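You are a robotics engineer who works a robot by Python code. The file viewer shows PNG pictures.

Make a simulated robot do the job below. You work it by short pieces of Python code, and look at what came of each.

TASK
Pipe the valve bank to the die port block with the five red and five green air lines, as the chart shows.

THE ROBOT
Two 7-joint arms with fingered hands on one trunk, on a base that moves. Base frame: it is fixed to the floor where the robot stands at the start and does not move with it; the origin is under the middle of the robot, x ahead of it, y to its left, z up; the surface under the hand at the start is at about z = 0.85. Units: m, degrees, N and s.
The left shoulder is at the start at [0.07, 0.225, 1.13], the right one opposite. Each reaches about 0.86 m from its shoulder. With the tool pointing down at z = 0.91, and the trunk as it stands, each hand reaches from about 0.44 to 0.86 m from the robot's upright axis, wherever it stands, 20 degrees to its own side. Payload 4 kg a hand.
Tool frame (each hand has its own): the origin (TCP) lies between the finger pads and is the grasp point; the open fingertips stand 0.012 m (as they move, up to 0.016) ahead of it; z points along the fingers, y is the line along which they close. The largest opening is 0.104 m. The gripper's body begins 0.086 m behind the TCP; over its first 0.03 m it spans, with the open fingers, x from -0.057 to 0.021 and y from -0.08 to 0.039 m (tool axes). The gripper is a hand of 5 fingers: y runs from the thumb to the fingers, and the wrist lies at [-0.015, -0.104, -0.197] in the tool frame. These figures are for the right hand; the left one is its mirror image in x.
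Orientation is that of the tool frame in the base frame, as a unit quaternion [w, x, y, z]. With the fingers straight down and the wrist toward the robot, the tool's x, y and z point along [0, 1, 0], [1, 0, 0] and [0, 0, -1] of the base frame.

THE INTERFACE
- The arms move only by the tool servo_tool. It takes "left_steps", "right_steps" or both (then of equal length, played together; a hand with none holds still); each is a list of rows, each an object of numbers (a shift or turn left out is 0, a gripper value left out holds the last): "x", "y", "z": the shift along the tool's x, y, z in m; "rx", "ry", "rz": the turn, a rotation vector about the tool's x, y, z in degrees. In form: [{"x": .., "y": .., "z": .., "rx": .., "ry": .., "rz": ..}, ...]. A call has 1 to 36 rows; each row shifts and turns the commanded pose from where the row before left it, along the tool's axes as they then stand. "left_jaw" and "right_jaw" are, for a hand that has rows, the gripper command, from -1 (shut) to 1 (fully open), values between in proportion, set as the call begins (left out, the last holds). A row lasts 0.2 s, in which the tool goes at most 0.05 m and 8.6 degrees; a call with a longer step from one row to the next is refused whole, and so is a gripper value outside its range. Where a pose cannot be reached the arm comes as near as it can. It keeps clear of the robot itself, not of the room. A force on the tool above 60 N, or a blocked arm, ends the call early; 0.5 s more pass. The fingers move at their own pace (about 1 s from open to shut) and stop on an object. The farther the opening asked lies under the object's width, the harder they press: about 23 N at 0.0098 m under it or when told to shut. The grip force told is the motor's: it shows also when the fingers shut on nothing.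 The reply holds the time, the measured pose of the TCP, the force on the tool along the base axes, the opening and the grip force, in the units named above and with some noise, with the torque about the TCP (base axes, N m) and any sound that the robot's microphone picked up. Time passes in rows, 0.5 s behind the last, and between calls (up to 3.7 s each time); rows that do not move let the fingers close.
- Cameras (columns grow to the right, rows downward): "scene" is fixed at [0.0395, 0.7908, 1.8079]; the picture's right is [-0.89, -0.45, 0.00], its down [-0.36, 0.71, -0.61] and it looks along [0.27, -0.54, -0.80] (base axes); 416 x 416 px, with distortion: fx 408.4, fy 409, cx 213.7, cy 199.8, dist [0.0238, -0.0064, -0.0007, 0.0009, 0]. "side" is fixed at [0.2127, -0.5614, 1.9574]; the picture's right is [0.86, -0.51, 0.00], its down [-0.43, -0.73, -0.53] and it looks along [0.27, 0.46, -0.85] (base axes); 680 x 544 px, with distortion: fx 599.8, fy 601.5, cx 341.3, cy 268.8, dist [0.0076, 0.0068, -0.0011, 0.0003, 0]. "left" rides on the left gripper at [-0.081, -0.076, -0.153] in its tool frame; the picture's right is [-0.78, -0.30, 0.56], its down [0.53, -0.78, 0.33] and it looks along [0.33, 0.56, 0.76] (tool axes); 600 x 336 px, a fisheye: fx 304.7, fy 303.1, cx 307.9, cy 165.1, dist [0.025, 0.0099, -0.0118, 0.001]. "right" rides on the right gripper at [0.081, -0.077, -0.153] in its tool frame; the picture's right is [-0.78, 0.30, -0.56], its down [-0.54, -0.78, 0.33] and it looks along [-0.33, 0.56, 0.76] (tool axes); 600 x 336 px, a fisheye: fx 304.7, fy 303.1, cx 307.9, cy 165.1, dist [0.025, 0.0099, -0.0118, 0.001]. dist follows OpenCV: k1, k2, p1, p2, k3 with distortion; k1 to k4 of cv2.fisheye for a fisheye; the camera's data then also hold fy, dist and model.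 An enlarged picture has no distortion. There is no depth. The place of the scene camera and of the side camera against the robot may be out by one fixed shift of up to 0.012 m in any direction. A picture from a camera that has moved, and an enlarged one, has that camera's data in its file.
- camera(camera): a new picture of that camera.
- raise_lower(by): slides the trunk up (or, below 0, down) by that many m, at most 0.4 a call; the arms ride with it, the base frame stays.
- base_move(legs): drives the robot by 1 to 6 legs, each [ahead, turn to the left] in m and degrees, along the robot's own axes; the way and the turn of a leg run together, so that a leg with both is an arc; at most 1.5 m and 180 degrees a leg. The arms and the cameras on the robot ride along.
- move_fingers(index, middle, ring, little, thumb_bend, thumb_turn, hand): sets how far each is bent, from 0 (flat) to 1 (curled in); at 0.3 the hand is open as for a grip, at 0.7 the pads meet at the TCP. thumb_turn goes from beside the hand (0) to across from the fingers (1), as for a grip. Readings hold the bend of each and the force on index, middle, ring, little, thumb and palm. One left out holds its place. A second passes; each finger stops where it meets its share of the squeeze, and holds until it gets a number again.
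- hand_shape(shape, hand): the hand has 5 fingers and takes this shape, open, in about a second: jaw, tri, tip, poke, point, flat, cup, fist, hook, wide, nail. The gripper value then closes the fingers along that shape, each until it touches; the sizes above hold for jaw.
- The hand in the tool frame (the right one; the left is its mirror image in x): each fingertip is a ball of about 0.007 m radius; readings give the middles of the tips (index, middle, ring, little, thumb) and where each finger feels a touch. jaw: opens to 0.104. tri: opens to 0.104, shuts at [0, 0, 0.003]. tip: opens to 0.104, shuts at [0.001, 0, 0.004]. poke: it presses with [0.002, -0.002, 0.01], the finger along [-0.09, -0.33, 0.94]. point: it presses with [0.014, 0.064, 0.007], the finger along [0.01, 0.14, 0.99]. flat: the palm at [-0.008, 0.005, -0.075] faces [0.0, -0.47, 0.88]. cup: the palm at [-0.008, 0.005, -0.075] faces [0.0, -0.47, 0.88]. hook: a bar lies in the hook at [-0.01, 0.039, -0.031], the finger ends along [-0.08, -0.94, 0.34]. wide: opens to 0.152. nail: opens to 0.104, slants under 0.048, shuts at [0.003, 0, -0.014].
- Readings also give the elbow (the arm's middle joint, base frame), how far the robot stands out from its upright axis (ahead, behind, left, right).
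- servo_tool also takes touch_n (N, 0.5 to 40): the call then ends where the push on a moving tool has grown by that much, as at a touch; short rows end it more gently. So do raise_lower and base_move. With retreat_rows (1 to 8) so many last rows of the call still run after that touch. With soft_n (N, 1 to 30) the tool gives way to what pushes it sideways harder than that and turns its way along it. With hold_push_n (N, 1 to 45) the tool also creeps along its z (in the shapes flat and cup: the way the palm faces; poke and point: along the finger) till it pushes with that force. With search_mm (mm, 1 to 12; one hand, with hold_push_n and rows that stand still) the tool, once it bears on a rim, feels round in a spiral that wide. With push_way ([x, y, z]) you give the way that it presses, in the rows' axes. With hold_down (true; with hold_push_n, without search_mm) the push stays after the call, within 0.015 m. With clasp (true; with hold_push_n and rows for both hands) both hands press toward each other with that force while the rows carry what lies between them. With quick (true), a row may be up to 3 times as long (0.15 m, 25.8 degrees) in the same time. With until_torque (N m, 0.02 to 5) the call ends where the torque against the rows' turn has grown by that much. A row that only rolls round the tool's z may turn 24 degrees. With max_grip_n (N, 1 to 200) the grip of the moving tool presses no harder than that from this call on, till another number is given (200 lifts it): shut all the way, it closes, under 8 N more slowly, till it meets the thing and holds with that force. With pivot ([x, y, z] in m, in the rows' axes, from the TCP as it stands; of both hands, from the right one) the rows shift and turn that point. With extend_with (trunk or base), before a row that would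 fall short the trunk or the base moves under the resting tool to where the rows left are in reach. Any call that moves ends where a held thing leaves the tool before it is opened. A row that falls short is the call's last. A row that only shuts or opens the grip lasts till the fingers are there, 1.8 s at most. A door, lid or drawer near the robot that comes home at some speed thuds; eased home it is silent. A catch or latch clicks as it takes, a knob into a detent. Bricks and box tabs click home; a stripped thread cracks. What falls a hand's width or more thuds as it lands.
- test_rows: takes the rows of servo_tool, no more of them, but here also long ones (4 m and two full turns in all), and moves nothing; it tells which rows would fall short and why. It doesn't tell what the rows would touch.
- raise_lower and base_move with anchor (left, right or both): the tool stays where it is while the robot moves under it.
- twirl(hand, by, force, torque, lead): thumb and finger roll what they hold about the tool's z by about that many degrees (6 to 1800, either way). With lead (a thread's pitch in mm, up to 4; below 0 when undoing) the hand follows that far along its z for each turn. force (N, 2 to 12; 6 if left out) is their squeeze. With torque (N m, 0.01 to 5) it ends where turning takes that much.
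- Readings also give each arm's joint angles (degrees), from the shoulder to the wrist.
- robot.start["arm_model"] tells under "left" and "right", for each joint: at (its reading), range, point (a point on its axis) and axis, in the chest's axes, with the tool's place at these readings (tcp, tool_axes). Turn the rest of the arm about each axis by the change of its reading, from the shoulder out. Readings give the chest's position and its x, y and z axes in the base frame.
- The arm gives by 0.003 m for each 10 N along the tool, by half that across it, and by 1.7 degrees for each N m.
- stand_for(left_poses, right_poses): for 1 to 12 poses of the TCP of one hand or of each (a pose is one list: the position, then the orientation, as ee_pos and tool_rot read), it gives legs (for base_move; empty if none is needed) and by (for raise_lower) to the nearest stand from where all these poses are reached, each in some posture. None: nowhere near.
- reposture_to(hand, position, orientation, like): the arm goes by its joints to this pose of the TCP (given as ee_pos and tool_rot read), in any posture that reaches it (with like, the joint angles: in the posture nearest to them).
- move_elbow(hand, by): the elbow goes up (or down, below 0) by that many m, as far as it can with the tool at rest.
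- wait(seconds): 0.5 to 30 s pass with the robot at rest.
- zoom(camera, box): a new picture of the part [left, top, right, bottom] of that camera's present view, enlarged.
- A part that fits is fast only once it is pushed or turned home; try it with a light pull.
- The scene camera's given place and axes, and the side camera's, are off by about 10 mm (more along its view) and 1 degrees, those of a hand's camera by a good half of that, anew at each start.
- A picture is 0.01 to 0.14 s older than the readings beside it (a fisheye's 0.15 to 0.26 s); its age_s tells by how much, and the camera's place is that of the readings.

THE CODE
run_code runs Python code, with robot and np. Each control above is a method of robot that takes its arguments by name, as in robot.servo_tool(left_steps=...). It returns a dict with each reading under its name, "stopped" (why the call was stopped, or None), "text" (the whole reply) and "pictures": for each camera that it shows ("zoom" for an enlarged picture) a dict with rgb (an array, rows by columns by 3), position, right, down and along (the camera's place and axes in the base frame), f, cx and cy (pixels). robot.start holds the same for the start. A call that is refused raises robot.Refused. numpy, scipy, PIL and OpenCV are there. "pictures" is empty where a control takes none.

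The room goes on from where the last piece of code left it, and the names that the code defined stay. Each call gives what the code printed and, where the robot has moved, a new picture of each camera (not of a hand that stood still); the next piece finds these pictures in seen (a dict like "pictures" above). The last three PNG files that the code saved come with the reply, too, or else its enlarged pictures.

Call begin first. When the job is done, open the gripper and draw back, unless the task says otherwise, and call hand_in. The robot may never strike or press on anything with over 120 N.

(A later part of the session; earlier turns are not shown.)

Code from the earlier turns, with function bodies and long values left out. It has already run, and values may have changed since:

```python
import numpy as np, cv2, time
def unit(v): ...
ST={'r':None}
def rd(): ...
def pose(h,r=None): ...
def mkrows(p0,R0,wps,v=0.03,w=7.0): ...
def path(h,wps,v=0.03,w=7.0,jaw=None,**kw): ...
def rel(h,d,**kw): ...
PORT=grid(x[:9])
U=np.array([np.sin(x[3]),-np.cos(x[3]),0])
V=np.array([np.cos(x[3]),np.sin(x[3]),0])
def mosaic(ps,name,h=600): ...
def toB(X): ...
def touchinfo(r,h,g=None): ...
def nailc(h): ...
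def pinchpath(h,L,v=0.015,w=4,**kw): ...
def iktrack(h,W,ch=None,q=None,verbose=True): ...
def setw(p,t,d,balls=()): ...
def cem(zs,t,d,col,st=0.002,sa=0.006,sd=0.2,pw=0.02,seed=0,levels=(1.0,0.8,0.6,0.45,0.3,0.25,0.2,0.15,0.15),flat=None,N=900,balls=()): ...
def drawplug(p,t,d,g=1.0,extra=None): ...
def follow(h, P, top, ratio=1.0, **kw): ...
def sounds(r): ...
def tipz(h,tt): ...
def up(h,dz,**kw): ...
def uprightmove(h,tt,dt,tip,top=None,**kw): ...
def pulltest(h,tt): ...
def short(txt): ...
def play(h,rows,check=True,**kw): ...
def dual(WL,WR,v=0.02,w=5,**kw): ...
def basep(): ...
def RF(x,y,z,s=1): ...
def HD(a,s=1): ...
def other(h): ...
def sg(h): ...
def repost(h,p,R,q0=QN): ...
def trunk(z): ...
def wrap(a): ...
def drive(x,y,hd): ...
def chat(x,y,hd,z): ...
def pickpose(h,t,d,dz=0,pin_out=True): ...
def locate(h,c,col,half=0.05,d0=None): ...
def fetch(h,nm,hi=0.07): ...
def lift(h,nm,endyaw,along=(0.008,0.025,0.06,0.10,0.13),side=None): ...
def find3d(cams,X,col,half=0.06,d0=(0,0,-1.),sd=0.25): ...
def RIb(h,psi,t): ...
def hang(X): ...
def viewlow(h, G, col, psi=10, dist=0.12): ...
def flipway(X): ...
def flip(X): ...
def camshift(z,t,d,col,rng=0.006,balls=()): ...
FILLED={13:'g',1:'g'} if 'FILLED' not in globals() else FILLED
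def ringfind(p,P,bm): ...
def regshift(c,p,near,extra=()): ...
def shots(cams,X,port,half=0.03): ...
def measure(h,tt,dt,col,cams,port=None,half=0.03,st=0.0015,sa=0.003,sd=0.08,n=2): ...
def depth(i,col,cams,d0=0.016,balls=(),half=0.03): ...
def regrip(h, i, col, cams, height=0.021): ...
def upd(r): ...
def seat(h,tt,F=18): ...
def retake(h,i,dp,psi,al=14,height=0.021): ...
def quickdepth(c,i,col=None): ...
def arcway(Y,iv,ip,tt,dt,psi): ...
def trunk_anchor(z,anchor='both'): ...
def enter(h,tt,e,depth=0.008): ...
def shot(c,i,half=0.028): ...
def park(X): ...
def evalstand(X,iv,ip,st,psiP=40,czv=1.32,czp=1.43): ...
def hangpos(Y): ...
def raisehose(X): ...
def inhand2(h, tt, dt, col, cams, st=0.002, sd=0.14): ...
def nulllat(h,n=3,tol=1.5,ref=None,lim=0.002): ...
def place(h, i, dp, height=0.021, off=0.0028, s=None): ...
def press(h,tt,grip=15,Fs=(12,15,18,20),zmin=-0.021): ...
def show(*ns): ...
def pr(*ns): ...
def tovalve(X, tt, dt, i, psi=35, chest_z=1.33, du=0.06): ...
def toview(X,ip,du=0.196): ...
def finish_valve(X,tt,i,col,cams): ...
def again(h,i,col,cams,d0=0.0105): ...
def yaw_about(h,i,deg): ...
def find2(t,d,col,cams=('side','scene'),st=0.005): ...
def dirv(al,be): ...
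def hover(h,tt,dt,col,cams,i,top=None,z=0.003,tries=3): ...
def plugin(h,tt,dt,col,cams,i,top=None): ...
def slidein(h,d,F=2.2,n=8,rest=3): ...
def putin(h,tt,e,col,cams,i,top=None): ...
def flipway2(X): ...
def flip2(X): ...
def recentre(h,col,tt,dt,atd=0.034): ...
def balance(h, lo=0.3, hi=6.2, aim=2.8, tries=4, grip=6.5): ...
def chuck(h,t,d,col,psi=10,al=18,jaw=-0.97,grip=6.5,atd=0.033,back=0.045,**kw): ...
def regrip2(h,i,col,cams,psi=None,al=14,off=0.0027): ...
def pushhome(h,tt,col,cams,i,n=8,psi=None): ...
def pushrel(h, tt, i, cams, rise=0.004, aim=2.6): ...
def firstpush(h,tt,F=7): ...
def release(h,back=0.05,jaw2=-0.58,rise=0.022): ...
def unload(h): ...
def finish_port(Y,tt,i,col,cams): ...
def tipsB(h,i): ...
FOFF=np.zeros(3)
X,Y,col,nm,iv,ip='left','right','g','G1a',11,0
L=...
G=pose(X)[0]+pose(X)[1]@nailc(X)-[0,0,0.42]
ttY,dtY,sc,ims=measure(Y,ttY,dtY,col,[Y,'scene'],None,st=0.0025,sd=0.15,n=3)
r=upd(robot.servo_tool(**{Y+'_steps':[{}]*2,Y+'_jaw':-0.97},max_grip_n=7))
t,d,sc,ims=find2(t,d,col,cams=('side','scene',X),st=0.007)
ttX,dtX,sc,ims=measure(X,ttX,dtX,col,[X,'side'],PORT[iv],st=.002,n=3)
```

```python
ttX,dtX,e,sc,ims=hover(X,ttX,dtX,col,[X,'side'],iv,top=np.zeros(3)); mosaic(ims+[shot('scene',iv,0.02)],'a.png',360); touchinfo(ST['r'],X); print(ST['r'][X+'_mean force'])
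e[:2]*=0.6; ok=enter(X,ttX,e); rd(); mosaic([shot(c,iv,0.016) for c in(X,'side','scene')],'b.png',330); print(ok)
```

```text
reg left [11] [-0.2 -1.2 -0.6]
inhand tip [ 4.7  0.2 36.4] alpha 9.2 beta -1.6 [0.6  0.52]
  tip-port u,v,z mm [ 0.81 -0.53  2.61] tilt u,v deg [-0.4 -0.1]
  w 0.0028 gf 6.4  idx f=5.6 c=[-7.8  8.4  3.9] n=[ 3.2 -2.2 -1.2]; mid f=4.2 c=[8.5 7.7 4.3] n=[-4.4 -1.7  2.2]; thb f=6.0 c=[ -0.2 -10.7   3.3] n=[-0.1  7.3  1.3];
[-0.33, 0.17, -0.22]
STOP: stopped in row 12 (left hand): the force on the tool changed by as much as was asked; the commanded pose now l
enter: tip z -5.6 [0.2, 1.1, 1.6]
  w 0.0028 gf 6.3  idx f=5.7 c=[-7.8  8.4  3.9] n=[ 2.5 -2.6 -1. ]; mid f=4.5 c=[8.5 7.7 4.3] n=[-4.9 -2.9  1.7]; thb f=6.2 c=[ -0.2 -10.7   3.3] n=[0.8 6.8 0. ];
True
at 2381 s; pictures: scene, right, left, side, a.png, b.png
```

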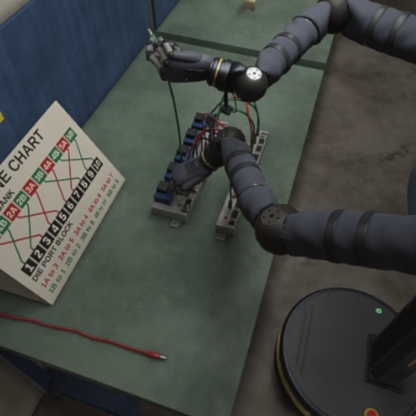

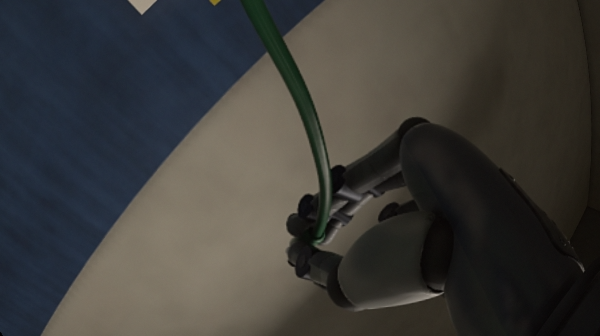

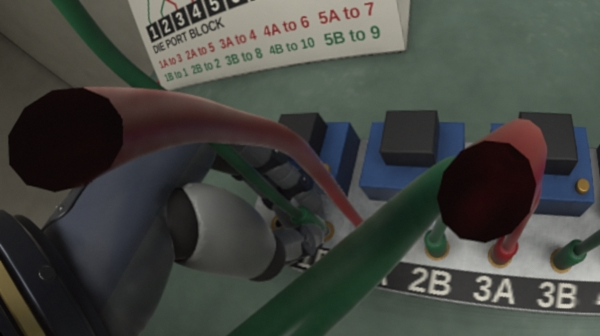

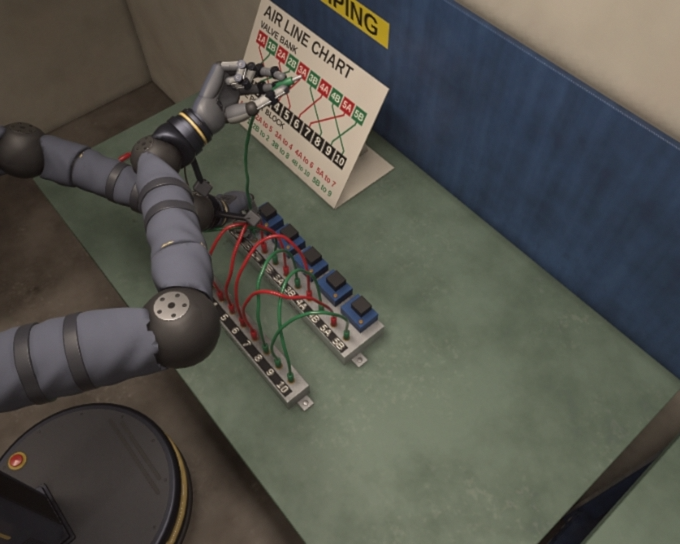

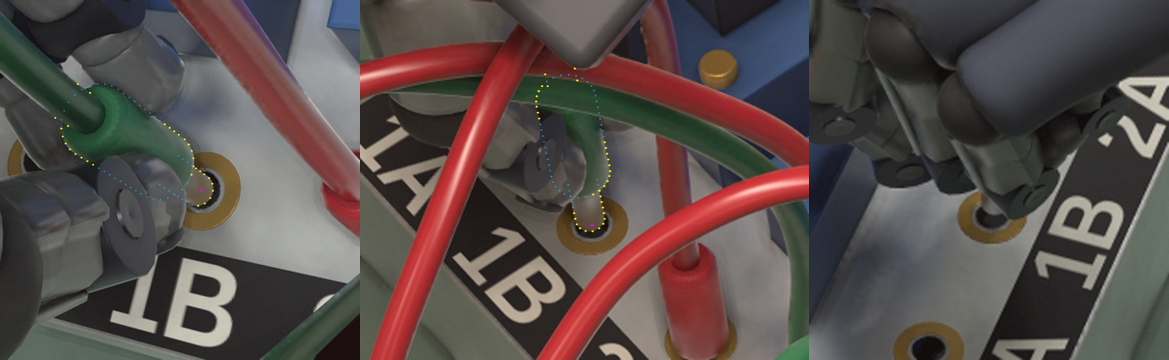

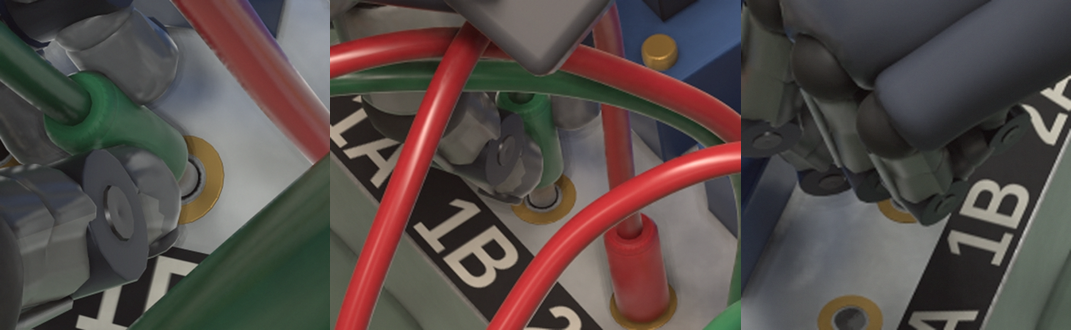

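```python
open('lib43.py','w').write('''
def pushtac(h,tt,i,cams,rise=0.005,aim=5.3,F=7):
    global FOFF
    z=firstpush(h,tt,F); assert z<-0.0085,'not deep enough'
    unload(h)
    for k in range(4):
        Fi=np.array(ST['r'][h+'_fingertips'])*1000; b=Fi[1,1]-Fi[0,1]; ff=ST['r'][h+'_finger forces']; print('  balance %.1f'%b,ff[:2],ff[4])
        if k and 3.3<b<7.3 and ff[4]>3: break
        assert k<3,'no good press grip'
        m=float(np.clip((aim-b)/2.3*(1 if k==0 else 0.75),-2.5,2.5))*0.001*sg(h); dy=float((Fi[1,1]+Fi[0,1])/2+Fi[4,1])/2*0.001+0.001
        r=upd(robot.servo_tool(**{h+'_steps':[{}]*4,h+'_jaw':-0.76})); touchinfo(r,h)
        p,R=pose(h); hx=unit(R[:,0]*[1,1,0]); hy=unit(R[:,1]*[1,1,0]); mv=m*hx+0.5*dy*hy+[0,0,rise if k==0 else 0]; print('  regrip move',np.round(mv*1000,1))
        play(h,mkrows(p,R,[(p+mv,R)],v=0.002)); r=upd(robot.wait(seconds=0.8)); FOFF=0.8*np.array(r[h+'_mean force']); A=[shot(c,i) for c in cams]; mosaic(A,'b.png',300)
        r=upd(robot.servo_tool(**{h+'_steps':[{}]*8,h+'_jaw':-0.97},max_grip_n=7)); touchinfo(r,h)
    p,R=pose(h); tt=R.T@(PORT[i]-[0,0,0.0105]-p); ok=press(h,tt,grip=15,zmin=-0.022); FOFF=np.zeros(3)
    mosaic(A+[shot(cams[-1],i)],'b.png',300); print('torque',ST['r'][h+'_torque']); touchinfo(ST['r'],h); tipsB(h,i)
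    return ok,tt
'''); exec(open('lib43.py').read())
rel(Y,[0,0,-0.012])
ok,ttX=pushtac(X,ttX,iv,[X,'side']); print(ok)
```

```text
first push tip z -10.3 [-0.1, 0.3, 5.4]
 first push tip z -11.0 [-1.6, 0.5, 7.0]
  w 0.0031 gf 6.6  idx f=5.2 c=[-9.4  9.9  3.3] n=[ 4.1 -3.1 -0.5]; mid f=5.2 c=[8.5 7.7 4.3] n=[-4.1 -3.6  3.9]; thb f=7.5 c=[ 0.1 -8.1  2.6] n=[0.3 4.3 1.1];
  balance -2.2 [4.9, 4.6] 6.8
  w 0.0113 gf 0.0 
  regrip move [ 2.2 -1.3  5. ]
  w 0.002 gf 4.9  idx f=3.1 c=[-7.8  6.5  3.7] n=[ 3.8 -1.2 -0.2]; mid f=5.5 c=[8.5 9.7 4.2] n=[-3.7 -3.   1.1]; thb f=5.9 c=[ 0.5 -9.9  2.5] n=[0.6 6.6 1.1];
  balance 3.2 [3.1, 5.5] 5.9
  w 0.0138 gf 0.0 
  regrip move [ 0.5 -0.4  0. ]
  w 0.0058 gf 4.9  idx f=1.4 c=[-9.9  5.7  3.4] n=[ 6.5 -1.1 -1.5]; mid f=3.1 c=[9.2 9.8 3.5] n=[-3.4 -3.5  0.4]; thb f=4.1 c=[ 0.5 -9.9  2.7] n=[1.  4.6 0.1];
  balance 4.1 [1.4, 3.1] 4.1
  w 0.0054 gf 10.0  idx f=3.5 c=[-8.   4.5  3.8] n=[ 4.2 -1.1 -2.9]; mid f=8.1 c=[9.2 9.8 3.5] n=[-3.  -2.5  0.4]; thb f=7.8 c=[ 0.3 -9.   1.9] n=[0.8 5.  0.5];
 push 12 lat [-0.7 -0. ] tip z -14.0 [-0.7, 0.3, 10.2] None [] [5.2, 13.6, 0.0, 0.1, 13.8, 0.0]
 push 15 lat [-0.3 -0.7] tip z -15.0 [-1.8, -1.3, 13.2] None [] [1.9, 13.6, 0.0, 0.0, 15.8, 0.0]
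 push 18 lat [-0.9 -0.6] tip z -20.4 [-1.2, 0.5, 12.7] None ['heard: snap'] [2.1, 15.4, 0.1, 0.1, 15.5, 0.0]
 seat tip z -20.6 -> -21.4 [-0.7, -0.1, 14.6] [1.8, 15.6, 0.1, 0.0, 15.9, 0.0]
 seat tip z -21.5 -> -23.4 [-2.5, 0.2, 12.7] [3.8, 15.5, 0.0, 0.1, 15.6, 0.0]
snap [(2406.6, 'heard: snap')]
torque [0.07, 0.0, 0.09]
  w 0.0061 gf 14.7  idx f=3.8 c=[-9.   3.8  2.9] n=[ 5.7 -0.5 -2.3]; mid f=15.5 c=[ 7.7 11.2  3. ] n=[-1.8 -3.3  2.8]; thb f=15.6 c=[ 1.1 -8.   1.4] n=[0.5 5.  0.5];
[[7.0, 8.8, 16.3], [-10.8, 5.4, 13.9], [-22.0, -26.1, 78.2], [-32.4, -33.5, 81.2], [5.6, -6.7, 15.8]] port in tool [2.  0.6 3.2]
True
at 2411 s; pictures: scene, right, left, side, b.png
```

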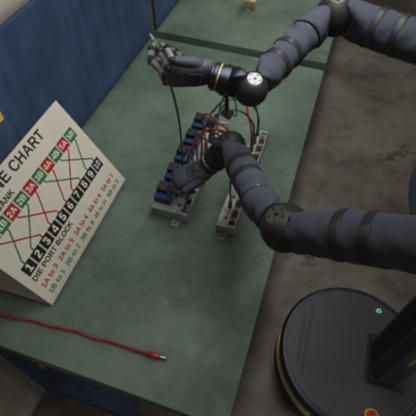

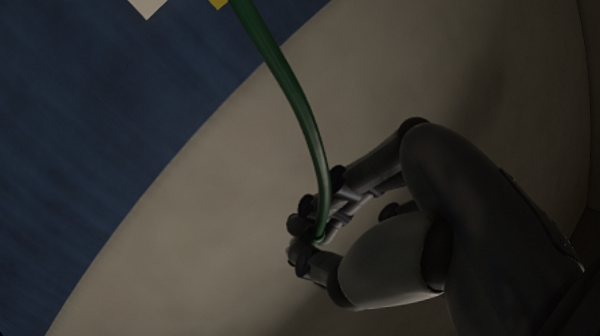

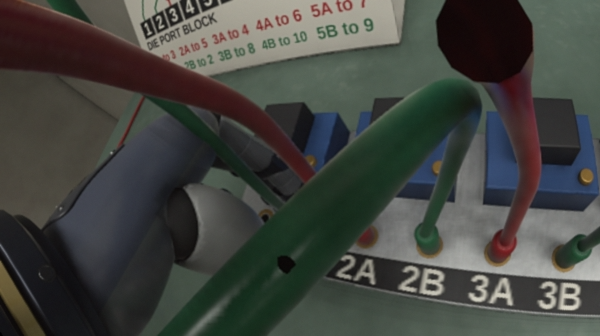

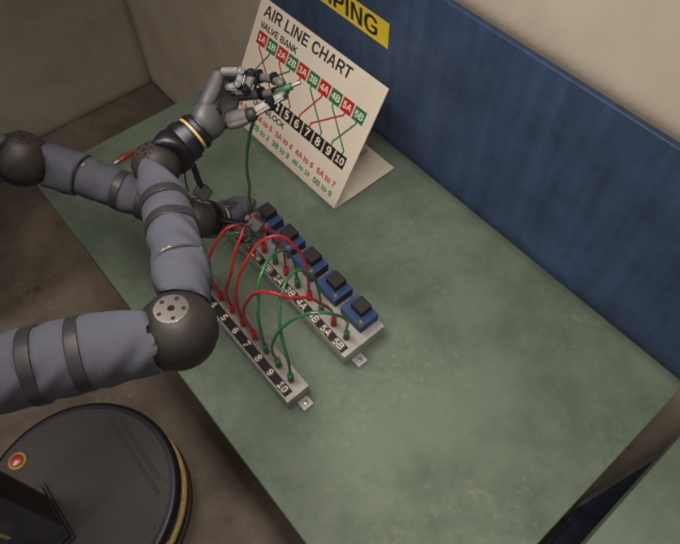

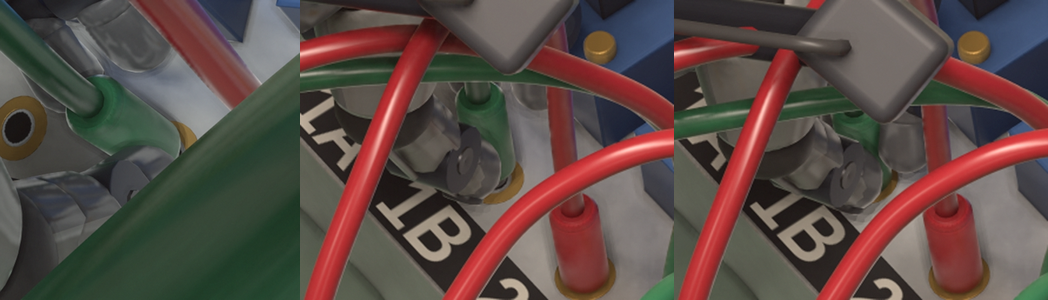

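```python
pulltest(X,ttX); release(X,rise=0.026); FILLED[iv]=col
r=rel(X,-0.05*U+[0,0,0.015]); rd()
dp,ims=depth(iv,col,[X,'side']); mosaic(ims,'a.png',350)
r=toview(X,ip,0.20); show(r,X)
trunk_anchor(1.43); rd()
ttY,dtY,sc,ims=measure(Y,ttY,dtY,col,[Y,'side','scene'],None,st=0.0025,sd=0.2,n=3); mosaic(ims,'b.png',300); touchinfo(ST['r'],Y)
W=arcway(Y,iv,ip,ttY,dtY,40); iktrack(Y,W); print([np.round(toB(w[0]),3) for w in W],toB(pose(Y)[0]))
```

```text
pull: Fz -3.3 tip z -21.9 []
  w 0.0071 gf 0.1  idx f=0.9 c=[-8.4  6.9  2.7] n=[ 4.2 -3.3  0.3]; mid f=2.8 c=[ 7.1 12.3  2.8] n=[-6.2 21.5 -7.2]; thb f=0.7 c=[  1.3 -11.6   3.2] n=[-0.3  6.8 -0.6];
  w 0.0205 gf 0.1 
  w 0.0205 gf 0.0 
  reg left [10] [ 0.1 -0.4 -0.1]
port 11 tip-port mm [ -0.21  -0.47 -16.59] tilt [-0.1 -1.3] [0.49 0.41]
None pos [0.2625, 0.3907, 0.9511] q [0.261, 0.464, 0.833, -0.147] F [0.6, 0.4, 0.6] w 0.0205 gf 0.1 J [42.5, 62.0, -75.7, 115.9, 12.6, -42.9, 114.6] elb [-0.1077, 0.6426, 1.1965]
trunk None 1.4297
inhand tip [-7.2 -3.9 35.8] alpha -12.5 beta -4.4 [0.39 0.73 0.55]
  w 0.002 gf 7.2  idx f=3.9 c=[8.8 2.2 3.6] n=[-2.6 -0.2 -2.6]; mid f=5.5 c=[-8.9  4.9  4.2] n=[ 3.9 -2.3  0.8]; thb f=6.1 c=[  0.5 -12.5   3.1] n=[-0.4  5.3 -0.1];
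   r [ 77  25 -91 100  -2 -75  11] e 0.00 elb [ 0.21 -0.17  1.36] wr [0.26 0.14 1.33]
   r [ 69  32 -79 108  22 -85  25] e 0.00 elb [ 0.19 -0.21  1.33] wr [0.25 0.09 1.35]
   r [ 54  29 -68 116  25 -95  59] e 0.00 elb [ 0.17 -0.2   1.26] wr [0.2  0.1  1.33]
   r [ 35  18 -71 111   1 -99  97] e 0.00 elb [ 0.1  -0.15  1.17] wr [0.13 0.15 1.23]
   r [ 30  10 -73  93 -11 -97 113] e 0.00 elb [ 0.07 -0.11  1.15] wr [0.13 0.2  1.14]
   r [ 33   8 -72  84  -9 -91 112] e 0.00 elb [ 0.09 -0.1   1.16] wr [0.17 0.2  1.13]
[array([0.085, 0.168, 1.266]), array([0.126, 0.09 , 1.193]), array([ 0.068, -0.009,  1.133]), array([ 0.011, -0.059,  1.033]), array([ 0.001, -0.04 ,  0.964]), array([0.001, 0.   , 0.952])] [0.1021 0.2042 1.2979]
at 2433 s; pictures: scene, left, side, a.png, b.png
```

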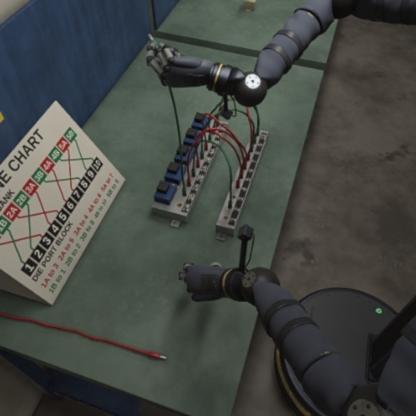

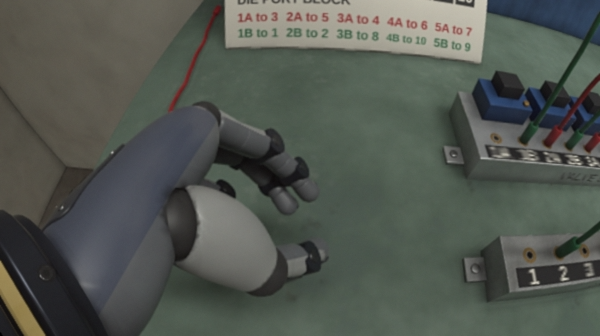

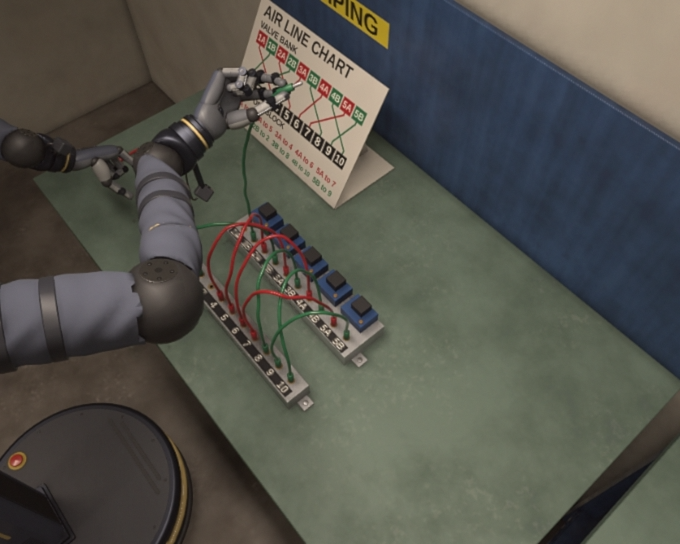

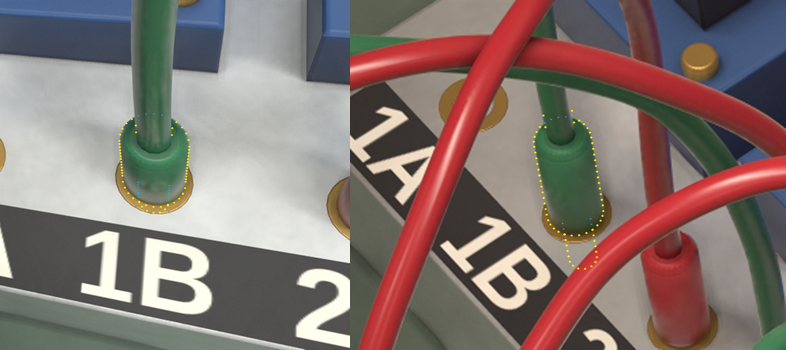

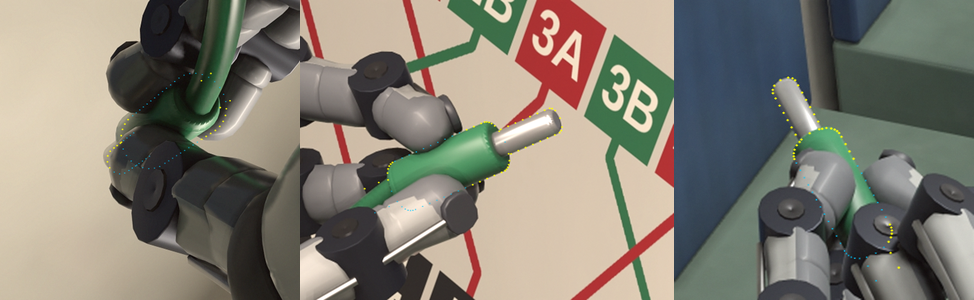

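```python
W[1]=(W[1][0]-0.04*U,W[1][1]); W[2]=(W[2][0]-0.04*U+[0,0,0.01],W[2][1]); W[3]=(W[3][0]-0.025*U-0.005*V,W[3][1]); W[4]=(W[4][0]-0.012*U,W[4][1])
r=path(Y,W[:3],v=.015,w=4); touchinfo(r,Y); r=path(Y,W[3:5],v=.012,w=4); touchinfo(r,Y); r=path(Y,W[5:],v=.005,w=4); touchinfo(r,Y); rd(); rd(); show(ST['r'],Y)
ttY,dtY,sc,ims=measure(Y,ttY,dtY,col,[Y,X,'scene'],PORT[ip],st=.002,sd=.15,n=3); mosaic(ims,'a.png',360)
```

```text
w 0.0018 gf 4.6  idx f=2.3 c=[7.5 1.5 2.7] n=[-0.9  0.8 -0.1]; mid f=6.0 c=[-8.6  5.6  4.1] n=[ 3.3 -2.1  2.4]; thb f=4.9 c=[  2.  -11.7   2.7] n=[-2.3  6.   0.8];
  w 0.0019 gf 4.3  idx f=2.4 c=[8.5 1.  3. ] n=[-2.7  0.   0.1]; mid f=5.2 c=[-8.6  5.6  4.1] n=[ 3.9 -2.7  0.2]; thb f=4.5 c=[  2.  -11.7   2.7] n=[0.  5.7 0. ];
  w 0.002 gf 5.4  idx f=2.4 c=[8.1 1.9 2.6] n=[-2.5 -1.4  0. ]; mid f=5.4 c=[-8.8  5.1  4.3] n=[ 3.8 -2.2  0.7]; thb f=4.6 c=[  2.  -11.7   2.7] n=[-1.4  5.9  0.5];
None pos [0.2971, 0.1936, 0.9508] q [-0.024, 0.861, 0.495, 0.116] F [-0.8, -0.5, 0.4] w 0.002 gf 5.1 J [30.4, 7.3, -68.0, 84.0, -12.3, -89.8, 109.1] elb [0.0733, -0.093, 1.1511]
  reg right [0] [ 0.1 -1.3  0.5]
  reg left [0] [-0.5 -0.8  0.4]
inhand tip [-2.9  0.1 35.4] alpha -4.6 beta 0.5 [0.59 0.5  0.55]
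  tip-port u,v,z mm [-0.89  5.93 25.45] tilt u,v deg [-3.3  8.9]
at 2446 s; pictures: scene, right, side, a.png
```

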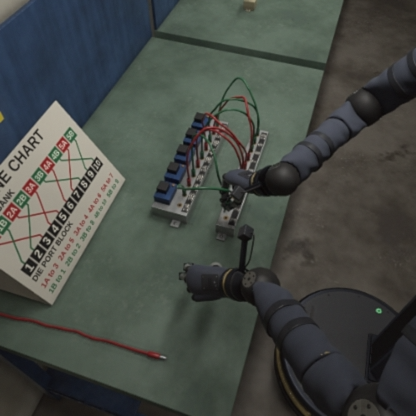

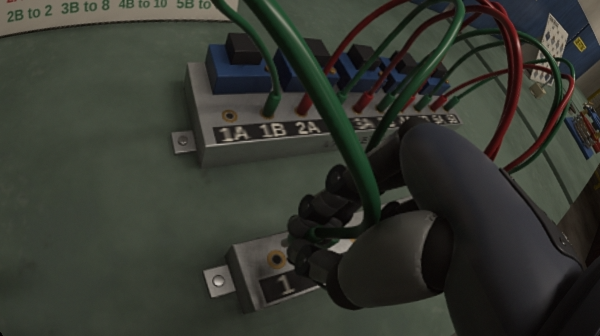

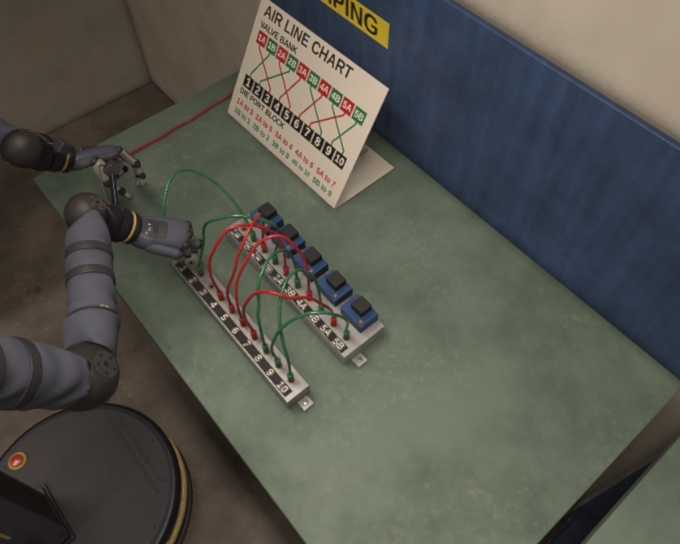

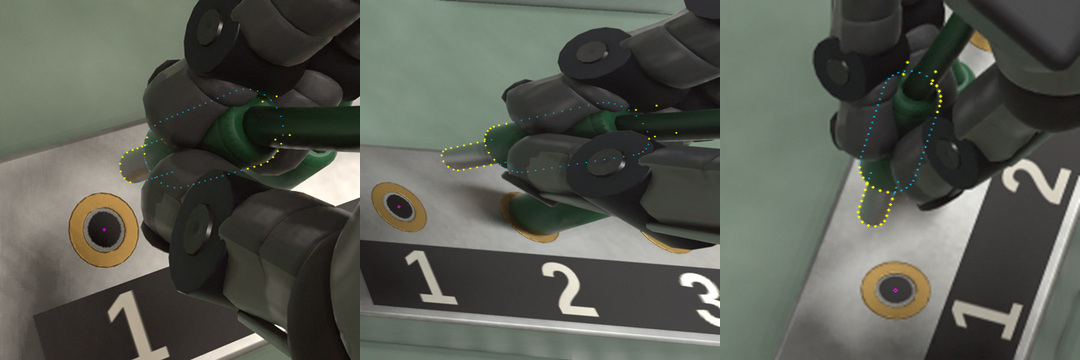

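```python
ttY,dtY,e,sc,ims=hover(Y,ttY,dtY,col,[Y,X,'scene'],ip,z=0.015,tries=2)
ttY,dtY,e,sc,ims=hover(Y,ttY,dtY,col,[Y,X,'scene'],ip); mosaic(ims,'a.png',360); touchinfo(ST['r'],Y); print(ST['r'][Y+'_mean force'])
e[:2]*=0.6; ok=enter(Y,ttY,e); rd(); mosaic([shot(c,ip,0.018) for c in(Y,X,'scene')],'b.png',330); print(ok)
```

```text
reg right [0] [-1.1 -0.8  0.2]
  reg left [0] [-0.5 -0.8  0.4]
inhand tip [-2.7  1.4 36.4] alpha -2.9 beta 2.2 [0.58 0.47 0.6 ]
  tip-port u,v,z mm [ 0.22  0.79 15.7 ] tilt u,v deg [-0.   2.1]
  reg right [0] [-1.  -0.6  0.2]
  reg left [0] [-0.5 -0.7  0.3]
inhand tip [-1.4  2.8 36. ] alpha -2.2 beta 2.7 [0.56 0.45 0.54]
  tip-port u,v,z mm [0.26 2.88 2.9 ] tilt u,v deg [-0.1  1.3]
  reg right [0] [-0.8  0.2 -0.2]
  reg left [0] [-0.4 -0.7  0.3]
inhand tip [-1.7  2.7 35.5] alpha -1.9 beta 2.4 [0.51 0.52 0.47]
  tip-port u,v,z mm [ 0.58 -0.17  3.33] tilt u,v deg [-0.5 -0.2]
  w 0.0007 gf 6.6  idx f=3.3 c=[9.2 1.3 3. ] n=[-3.5  1.1  0. ]; mid f=5.6 c=[-8.8  5.1  4.3] n=[ 3.5 -2.2 -0.5]; thb f=5.9 c=[  2.4 -11.1   3.1] n=[-1.6  5.9 -1.8];
[-0.3, 0.77, 2.35]
STOP: stopped in row 13 (right hand): the force on the tool changed by as much as was asked; the commanded pose now 
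enter: tip z -4.1 [-1.1, 1.2, 2.6]
  w 0.0007 gf 7.0  idx f=3.6 c=[9.2 1.3 3. ] n=[-2.6  0.2  1. ]; mid f=6.5 c=[-9.4  4.3  4.6] n=[ 4.5 -1.4 -0.1]; thb f=6.1 c=[  2.4 -11.1   3.1] n=[-1.5  6.1 -1.1];
False
at 2456 s; pictures: scene, right, side, a.png, b.png
```

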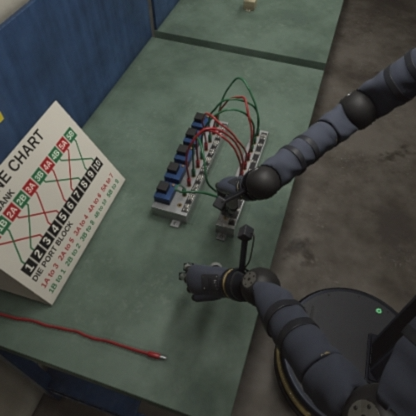

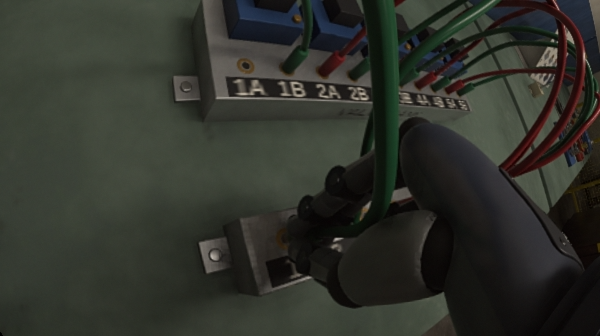

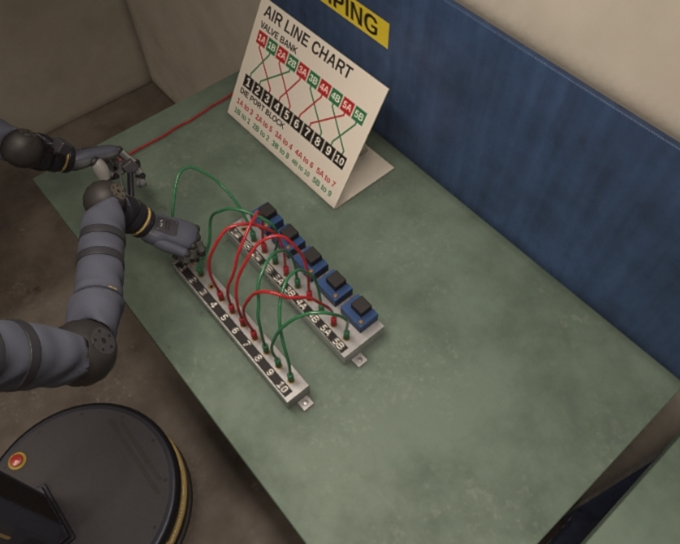

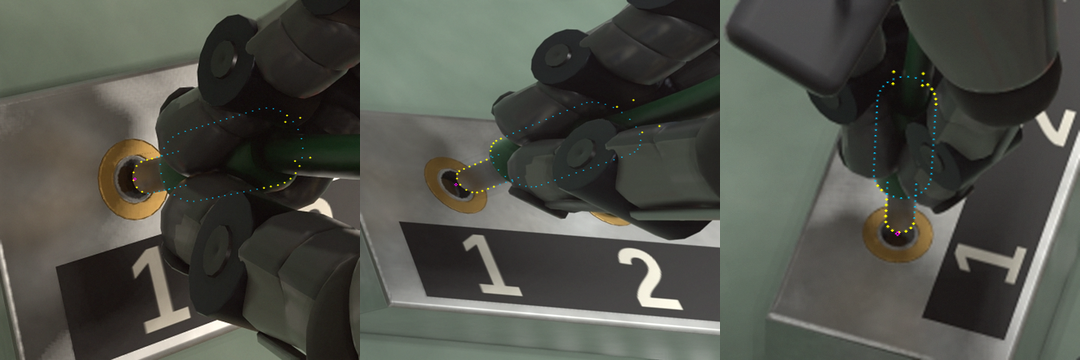

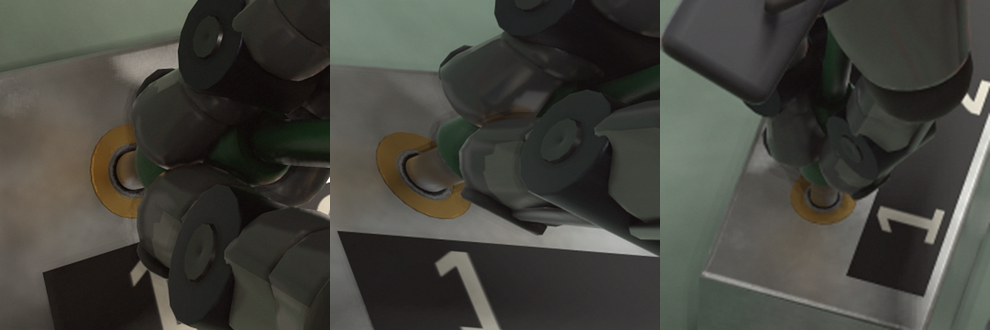

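```python
F0=2.3
ok,ttY=pushtac(Y,ttY,ip,[X,'scene'],rise=0.0055,F=9); print(ok); F0=0.0
```

```text
first push tip z -6.0 [-0.8, -0.2, 7.0]
 first push tip z -9.5 [-0.4, -1.1, 7.8]
 first push tip z -9.7 [-0.1, -0.7, 9.6]
  w 0.0009 gf 7.2  idx f=4.1 c=[9.2 1.3 3. ] n=[-2.8 -0.5 -1.2]; mid f=10.6 c=[-10.    4.2   3.3] n=[ 5.1 -2.   3.9]; thb f=6.8 c=[  2.4 -11.1   3.1] n=[-1.4  6.2 -2. ];
  balance 2.9 [4.0, 9.0] 5.8
  w 0.0124 gf 0.0 
  regrip move [-0.8  1.7  5.5]
  w 0.0032 gf 6.5  idx f=3.3 c=[8.5 9.3 3.9] n=[-3.7 -3.4 -0.1]; mid f=5.5 c=[-8.8  8.   4.2] n=[ 3.6 -3.6  3.9]; thb f=6.6 c=[ 1.1 -9.9  2.4] n=[-0.9  5.6  0.2];
  balance -1.3 [3.3, 5.5] 6.6
  w 0.0132 gf 0.2 
  regrip move [1.3 1.8 0. ]
  w 0.0018 gf 7.0  idx f=3.5 c=[ 6.9 -1.9  2. ] n=[-3.6  0.5 -2.7]; mid f=5.1 c=[-8.8 11.5  3.4] n=[ 3.2 -3.1  0.9]; thb f=6.2 c=[-0.6 -9.2  2.7] n=[-0.6  6.  -1.3];
  balance 13.4 [3.5, 5.1] 6.2
  w 0.0112 gf 0.0  mid f=0.7 c=[-9.4 13.2  4.2] n=[ 4.4 -5.1 -0.9];
  regrip move [-1.8 -1.9  0. ]
  w 0.0 gf 6.4  idx f=3.3 c=[9.3 6.8 4.9] n=[-4.5 -1.6 -0.4]; mid f=6.2 c=[-9.7  9.7  5.2] n=[ 4.4 -2.2  1.5]; thb f=8.3 c=[ 0.  -7.7  3.5] n=[0.1 4.8 1. ];
  balance 2.9 [3.3, 6.2] 8.3
Traceback (most recent call last):
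  File "code211", line 2, in <module>
    ok,ttY=pushtac(Y,ttY,ip,[X,'scene'],rise=0.0055,F=9); print(ok); F0=0.0
           ~~~~~~~^^^^^^^^^^^^^^^^^^^^^^^^^^^^^^^^^^^^^^
AssertionError: no good press grip
at 2483 s; pictures: scene, side, b.png
```

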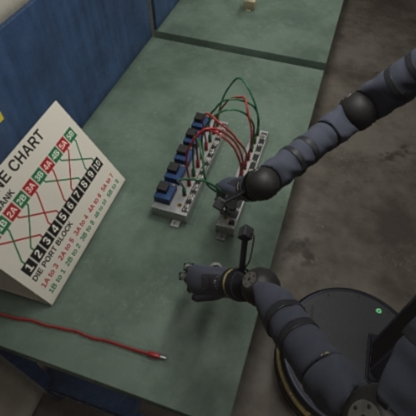

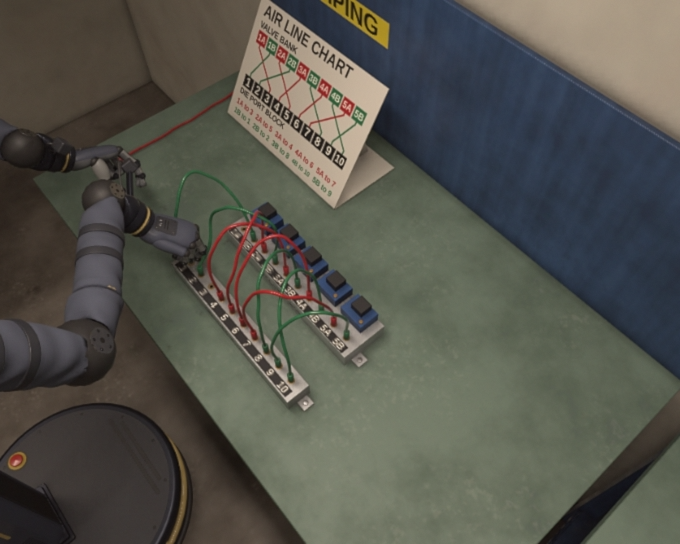

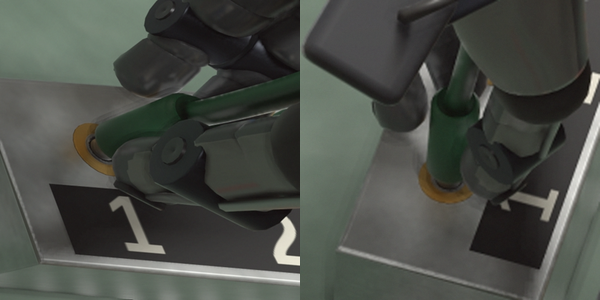

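```python
import inspect
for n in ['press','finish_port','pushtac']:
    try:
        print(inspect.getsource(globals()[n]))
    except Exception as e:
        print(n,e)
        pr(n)
r=robot.wait(seconds=0.5)
print(r['text'])
```

```text
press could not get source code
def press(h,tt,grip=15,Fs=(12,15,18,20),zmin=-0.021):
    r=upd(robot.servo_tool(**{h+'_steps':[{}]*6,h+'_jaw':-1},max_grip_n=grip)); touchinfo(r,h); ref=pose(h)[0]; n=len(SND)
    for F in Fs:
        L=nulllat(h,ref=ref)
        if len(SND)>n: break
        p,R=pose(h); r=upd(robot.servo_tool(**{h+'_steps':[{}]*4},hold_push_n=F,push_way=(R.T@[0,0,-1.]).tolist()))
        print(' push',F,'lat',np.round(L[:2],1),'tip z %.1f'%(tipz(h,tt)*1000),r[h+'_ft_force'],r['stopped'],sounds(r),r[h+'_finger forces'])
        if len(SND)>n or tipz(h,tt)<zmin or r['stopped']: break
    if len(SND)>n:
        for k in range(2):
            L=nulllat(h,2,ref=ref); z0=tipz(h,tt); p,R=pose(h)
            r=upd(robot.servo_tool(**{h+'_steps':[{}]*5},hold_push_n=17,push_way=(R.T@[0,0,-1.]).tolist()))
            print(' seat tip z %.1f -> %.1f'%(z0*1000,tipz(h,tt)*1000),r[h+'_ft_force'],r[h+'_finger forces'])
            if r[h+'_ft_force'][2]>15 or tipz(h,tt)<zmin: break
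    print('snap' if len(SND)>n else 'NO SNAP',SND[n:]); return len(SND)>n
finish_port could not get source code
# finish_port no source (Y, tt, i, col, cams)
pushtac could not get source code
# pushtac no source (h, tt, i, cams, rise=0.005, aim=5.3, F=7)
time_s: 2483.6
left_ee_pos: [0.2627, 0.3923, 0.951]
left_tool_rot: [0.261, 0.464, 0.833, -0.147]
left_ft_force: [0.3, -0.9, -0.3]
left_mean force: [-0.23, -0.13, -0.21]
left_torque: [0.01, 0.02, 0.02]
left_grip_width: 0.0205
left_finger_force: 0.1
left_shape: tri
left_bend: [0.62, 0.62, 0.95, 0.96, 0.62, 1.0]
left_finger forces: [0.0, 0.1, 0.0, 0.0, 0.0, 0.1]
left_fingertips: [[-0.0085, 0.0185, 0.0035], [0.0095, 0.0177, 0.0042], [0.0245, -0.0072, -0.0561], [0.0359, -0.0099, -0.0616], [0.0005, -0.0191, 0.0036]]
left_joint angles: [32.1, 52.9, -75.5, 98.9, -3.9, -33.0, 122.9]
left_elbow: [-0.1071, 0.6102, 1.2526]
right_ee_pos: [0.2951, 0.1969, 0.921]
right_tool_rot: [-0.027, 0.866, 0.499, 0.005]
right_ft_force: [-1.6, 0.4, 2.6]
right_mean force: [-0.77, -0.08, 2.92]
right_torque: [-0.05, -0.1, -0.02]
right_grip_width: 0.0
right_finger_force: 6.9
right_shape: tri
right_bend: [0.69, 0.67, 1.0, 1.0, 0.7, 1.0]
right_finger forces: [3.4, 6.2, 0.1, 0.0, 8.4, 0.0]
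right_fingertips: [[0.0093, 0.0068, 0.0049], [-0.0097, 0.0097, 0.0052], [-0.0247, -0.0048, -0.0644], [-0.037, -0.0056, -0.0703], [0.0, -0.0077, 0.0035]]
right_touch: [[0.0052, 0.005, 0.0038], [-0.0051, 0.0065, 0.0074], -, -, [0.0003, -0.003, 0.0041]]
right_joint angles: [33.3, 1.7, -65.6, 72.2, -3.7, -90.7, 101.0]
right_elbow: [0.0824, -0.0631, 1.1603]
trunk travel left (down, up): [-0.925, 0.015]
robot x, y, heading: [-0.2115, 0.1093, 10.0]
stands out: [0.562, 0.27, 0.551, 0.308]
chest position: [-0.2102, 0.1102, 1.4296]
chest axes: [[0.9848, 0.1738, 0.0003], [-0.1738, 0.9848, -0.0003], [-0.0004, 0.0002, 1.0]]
at 2484 s; pictures: scene, side
```

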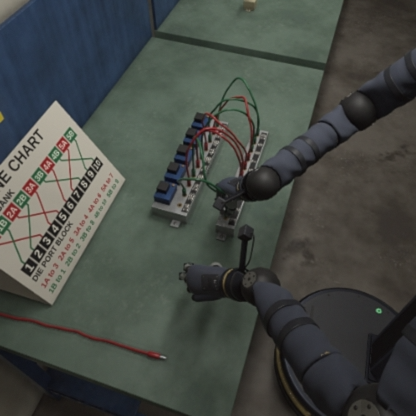

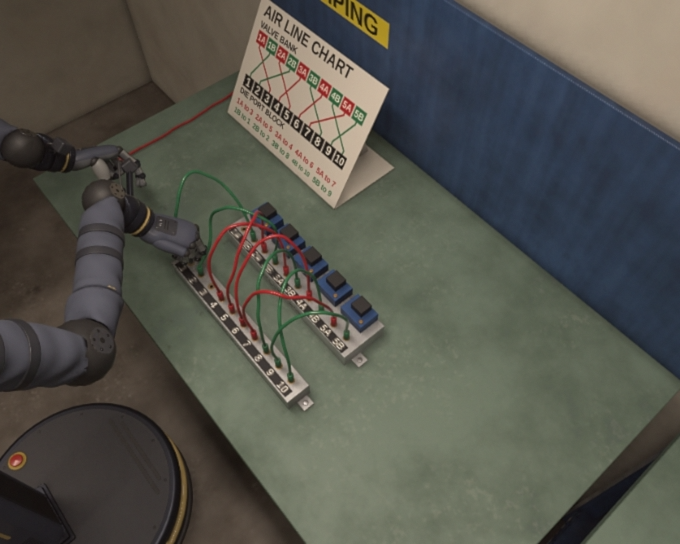

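```python
import glob,re,os
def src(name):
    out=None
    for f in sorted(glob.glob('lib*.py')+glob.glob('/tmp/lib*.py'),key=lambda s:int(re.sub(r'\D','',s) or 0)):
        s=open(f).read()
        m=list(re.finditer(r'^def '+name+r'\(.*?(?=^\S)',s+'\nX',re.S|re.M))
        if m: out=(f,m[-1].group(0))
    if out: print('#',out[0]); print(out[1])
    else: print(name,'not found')
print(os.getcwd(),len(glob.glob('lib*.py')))
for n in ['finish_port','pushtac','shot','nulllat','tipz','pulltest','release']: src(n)
print(F0,FOFF,ttY,PORT[0])
```

```text
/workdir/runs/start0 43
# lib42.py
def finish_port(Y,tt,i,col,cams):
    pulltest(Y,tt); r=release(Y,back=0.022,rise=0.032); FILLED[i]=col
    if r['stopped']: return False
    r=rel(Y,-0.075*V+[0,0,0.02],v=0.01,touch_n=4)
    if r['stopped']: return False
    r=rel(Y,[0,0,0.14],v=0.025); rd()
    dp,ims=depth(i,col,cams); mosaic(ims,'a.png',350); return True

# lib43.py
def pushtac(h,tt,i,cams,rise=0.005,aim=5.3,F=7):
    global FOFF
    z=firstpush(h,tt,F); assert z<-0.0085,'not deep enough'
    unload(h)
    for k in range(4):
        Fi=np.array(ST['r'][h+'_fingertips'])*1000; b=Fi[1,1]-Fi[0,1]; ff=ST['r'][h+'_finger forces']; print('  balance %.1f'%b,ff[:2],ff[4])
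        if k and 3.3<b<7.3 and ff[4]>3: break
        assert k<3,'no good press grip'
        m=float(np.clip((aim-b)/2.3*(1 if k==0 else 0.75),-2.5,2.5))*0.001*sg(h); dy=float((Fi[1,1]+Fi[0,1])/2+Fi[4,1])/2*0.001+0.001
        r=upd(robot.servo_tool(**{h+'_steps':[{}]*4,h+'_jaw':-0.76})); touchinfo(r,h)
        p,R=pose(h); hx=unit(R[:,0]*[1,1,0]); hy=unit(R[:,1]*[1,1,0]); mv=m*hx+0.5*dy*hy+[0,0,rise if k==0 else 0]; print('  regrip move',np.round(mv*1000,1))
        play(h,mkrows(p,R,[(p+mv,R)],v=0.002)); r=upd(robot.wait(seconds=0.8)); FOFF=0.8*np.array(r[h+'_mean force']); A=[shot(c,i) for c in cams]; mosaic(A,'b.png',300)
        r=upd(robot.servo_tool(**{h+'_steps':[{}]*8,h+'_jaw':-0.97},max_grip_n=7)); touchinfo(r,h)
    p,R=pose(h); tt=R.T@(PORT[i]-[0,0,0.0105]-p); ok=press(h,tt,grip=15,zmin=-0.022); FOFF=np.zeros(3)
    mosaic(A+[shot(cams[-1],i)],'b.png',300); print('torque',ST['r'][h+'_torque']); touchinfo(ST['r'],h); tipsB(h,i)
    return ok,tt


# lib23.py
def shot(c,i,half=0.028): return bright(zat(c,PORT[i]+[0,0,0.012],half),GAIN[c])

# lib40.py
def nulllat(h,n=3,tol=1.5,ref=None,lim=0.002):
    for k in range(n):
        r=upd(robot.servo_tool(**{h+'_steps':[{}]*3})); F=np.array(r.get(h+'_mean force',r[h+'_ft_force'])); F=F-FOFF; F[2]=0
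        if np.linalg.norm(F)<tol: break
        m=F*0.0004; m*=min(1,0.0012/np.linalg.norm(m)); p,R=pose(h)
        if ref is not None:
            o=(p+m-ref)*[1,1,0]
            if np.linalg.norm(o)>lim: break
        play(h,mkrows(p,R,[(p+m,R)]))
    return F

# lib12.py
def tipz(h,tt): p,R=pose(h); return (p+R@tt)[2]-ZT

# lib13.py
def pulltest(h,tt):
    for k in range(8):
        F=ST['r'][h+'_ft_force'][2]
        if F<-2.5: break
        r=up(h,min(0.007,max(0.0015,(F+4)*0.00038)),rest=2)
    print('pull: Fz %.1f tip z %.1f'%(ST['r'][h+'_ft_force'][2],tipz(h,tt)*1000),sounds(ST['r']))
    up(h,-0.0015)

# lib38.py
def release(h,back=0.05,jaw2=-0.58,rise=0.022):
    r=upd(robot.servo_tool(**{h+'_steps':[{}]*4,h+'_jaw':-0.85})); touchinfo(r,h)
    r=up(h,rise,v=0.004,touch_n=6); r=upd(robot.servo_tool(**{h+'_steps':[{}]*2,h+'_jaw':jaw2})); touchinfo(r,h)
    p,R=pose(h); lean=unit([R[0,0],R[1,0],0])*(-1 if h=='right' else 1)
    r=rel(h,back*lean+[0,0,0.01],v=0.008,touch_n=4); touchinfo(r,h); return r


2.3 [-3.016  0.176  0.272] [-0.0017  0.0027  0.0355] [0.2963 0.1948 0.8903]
at 2484 s; pictures: none, as the robot has not moved
```

```python
A=[shot(c,0) for c in ['left','scene','side']]; mosaic(A,'b.png',400); tipsB('right',0)
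```

```text
[[-5.4, 10.3, 25.9], [11.1, 0.4, 24.8], [16.9, -20.8, 93.7], [26.4, -28.1, 99.8], [-7.4, -6.8, 27.6]] port in tool [-1.4  2.2  3.3]
at 2484 s; pictures: b.png
```

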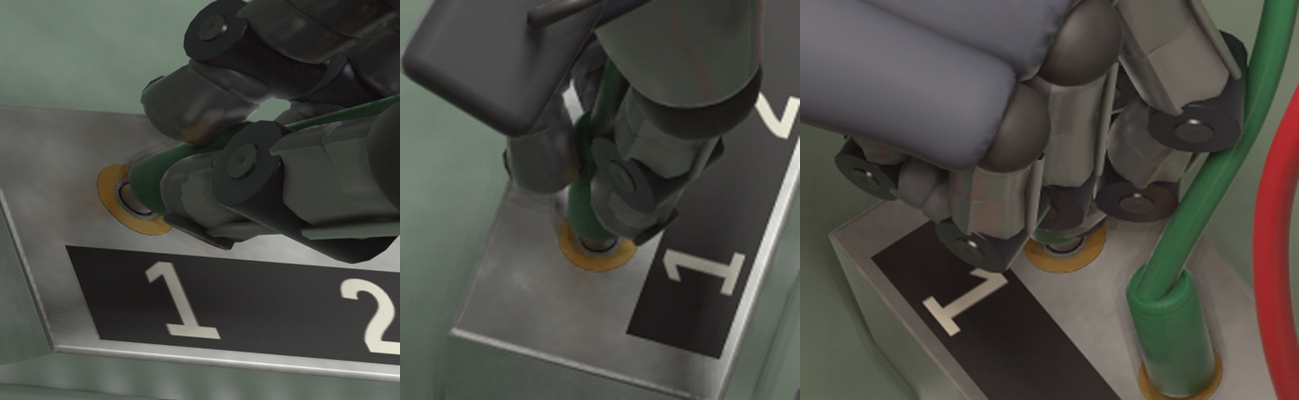

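```python
h='right'
r=upd(robot.servo_tool(**{h+'_steps':[{}]*4,h+'_jaw':-0.76})); touchinfo(r,h)
p,R=pose(h); hx=unit(R[:,0]*[1,1,0]); mv=0.0008*sg(h)*hx
play(h,mkrows(p,R,[(p+mv,R)],v=0.002)); r=upd(robot.wait(seconds=0.8)); FOFF=0.8*np.array(r[h+'_mean force']); print(FOFF)
r=upd(robot.servo_tool(**{h+'_steps':[{}]*8,h+'_jaw':-0.97},max_grip_n=7)); touchinfo(r,h)
Fi=np.array(ST['r'][h+'_fingertips'])*1000; print('b',Fi[1,1]-Fi[0,1],ST['r'][h+'_finger forces'])
```

```text
w 0.013 gf 0.0 
[-2.584  0.424  0.704]
  w 0.0002 gf 6.8  idx f=5.3 c=[8.7 6.3 4.5] n=[-3.6 -3.4 -0.9]; mid f=9.2 c=[-8.3  9.5  4.9] n=[ 3.9 -3.6  4.1]; thb f=7.9 c=[-0.2 -9.5  3.5] n=[ 0.6  5.1 -0.3];
b 3.2 [5.3, 9.2, 0.0, 0.0, 7.9, 0.0]
at 2489 s; pictures: scene, side
```

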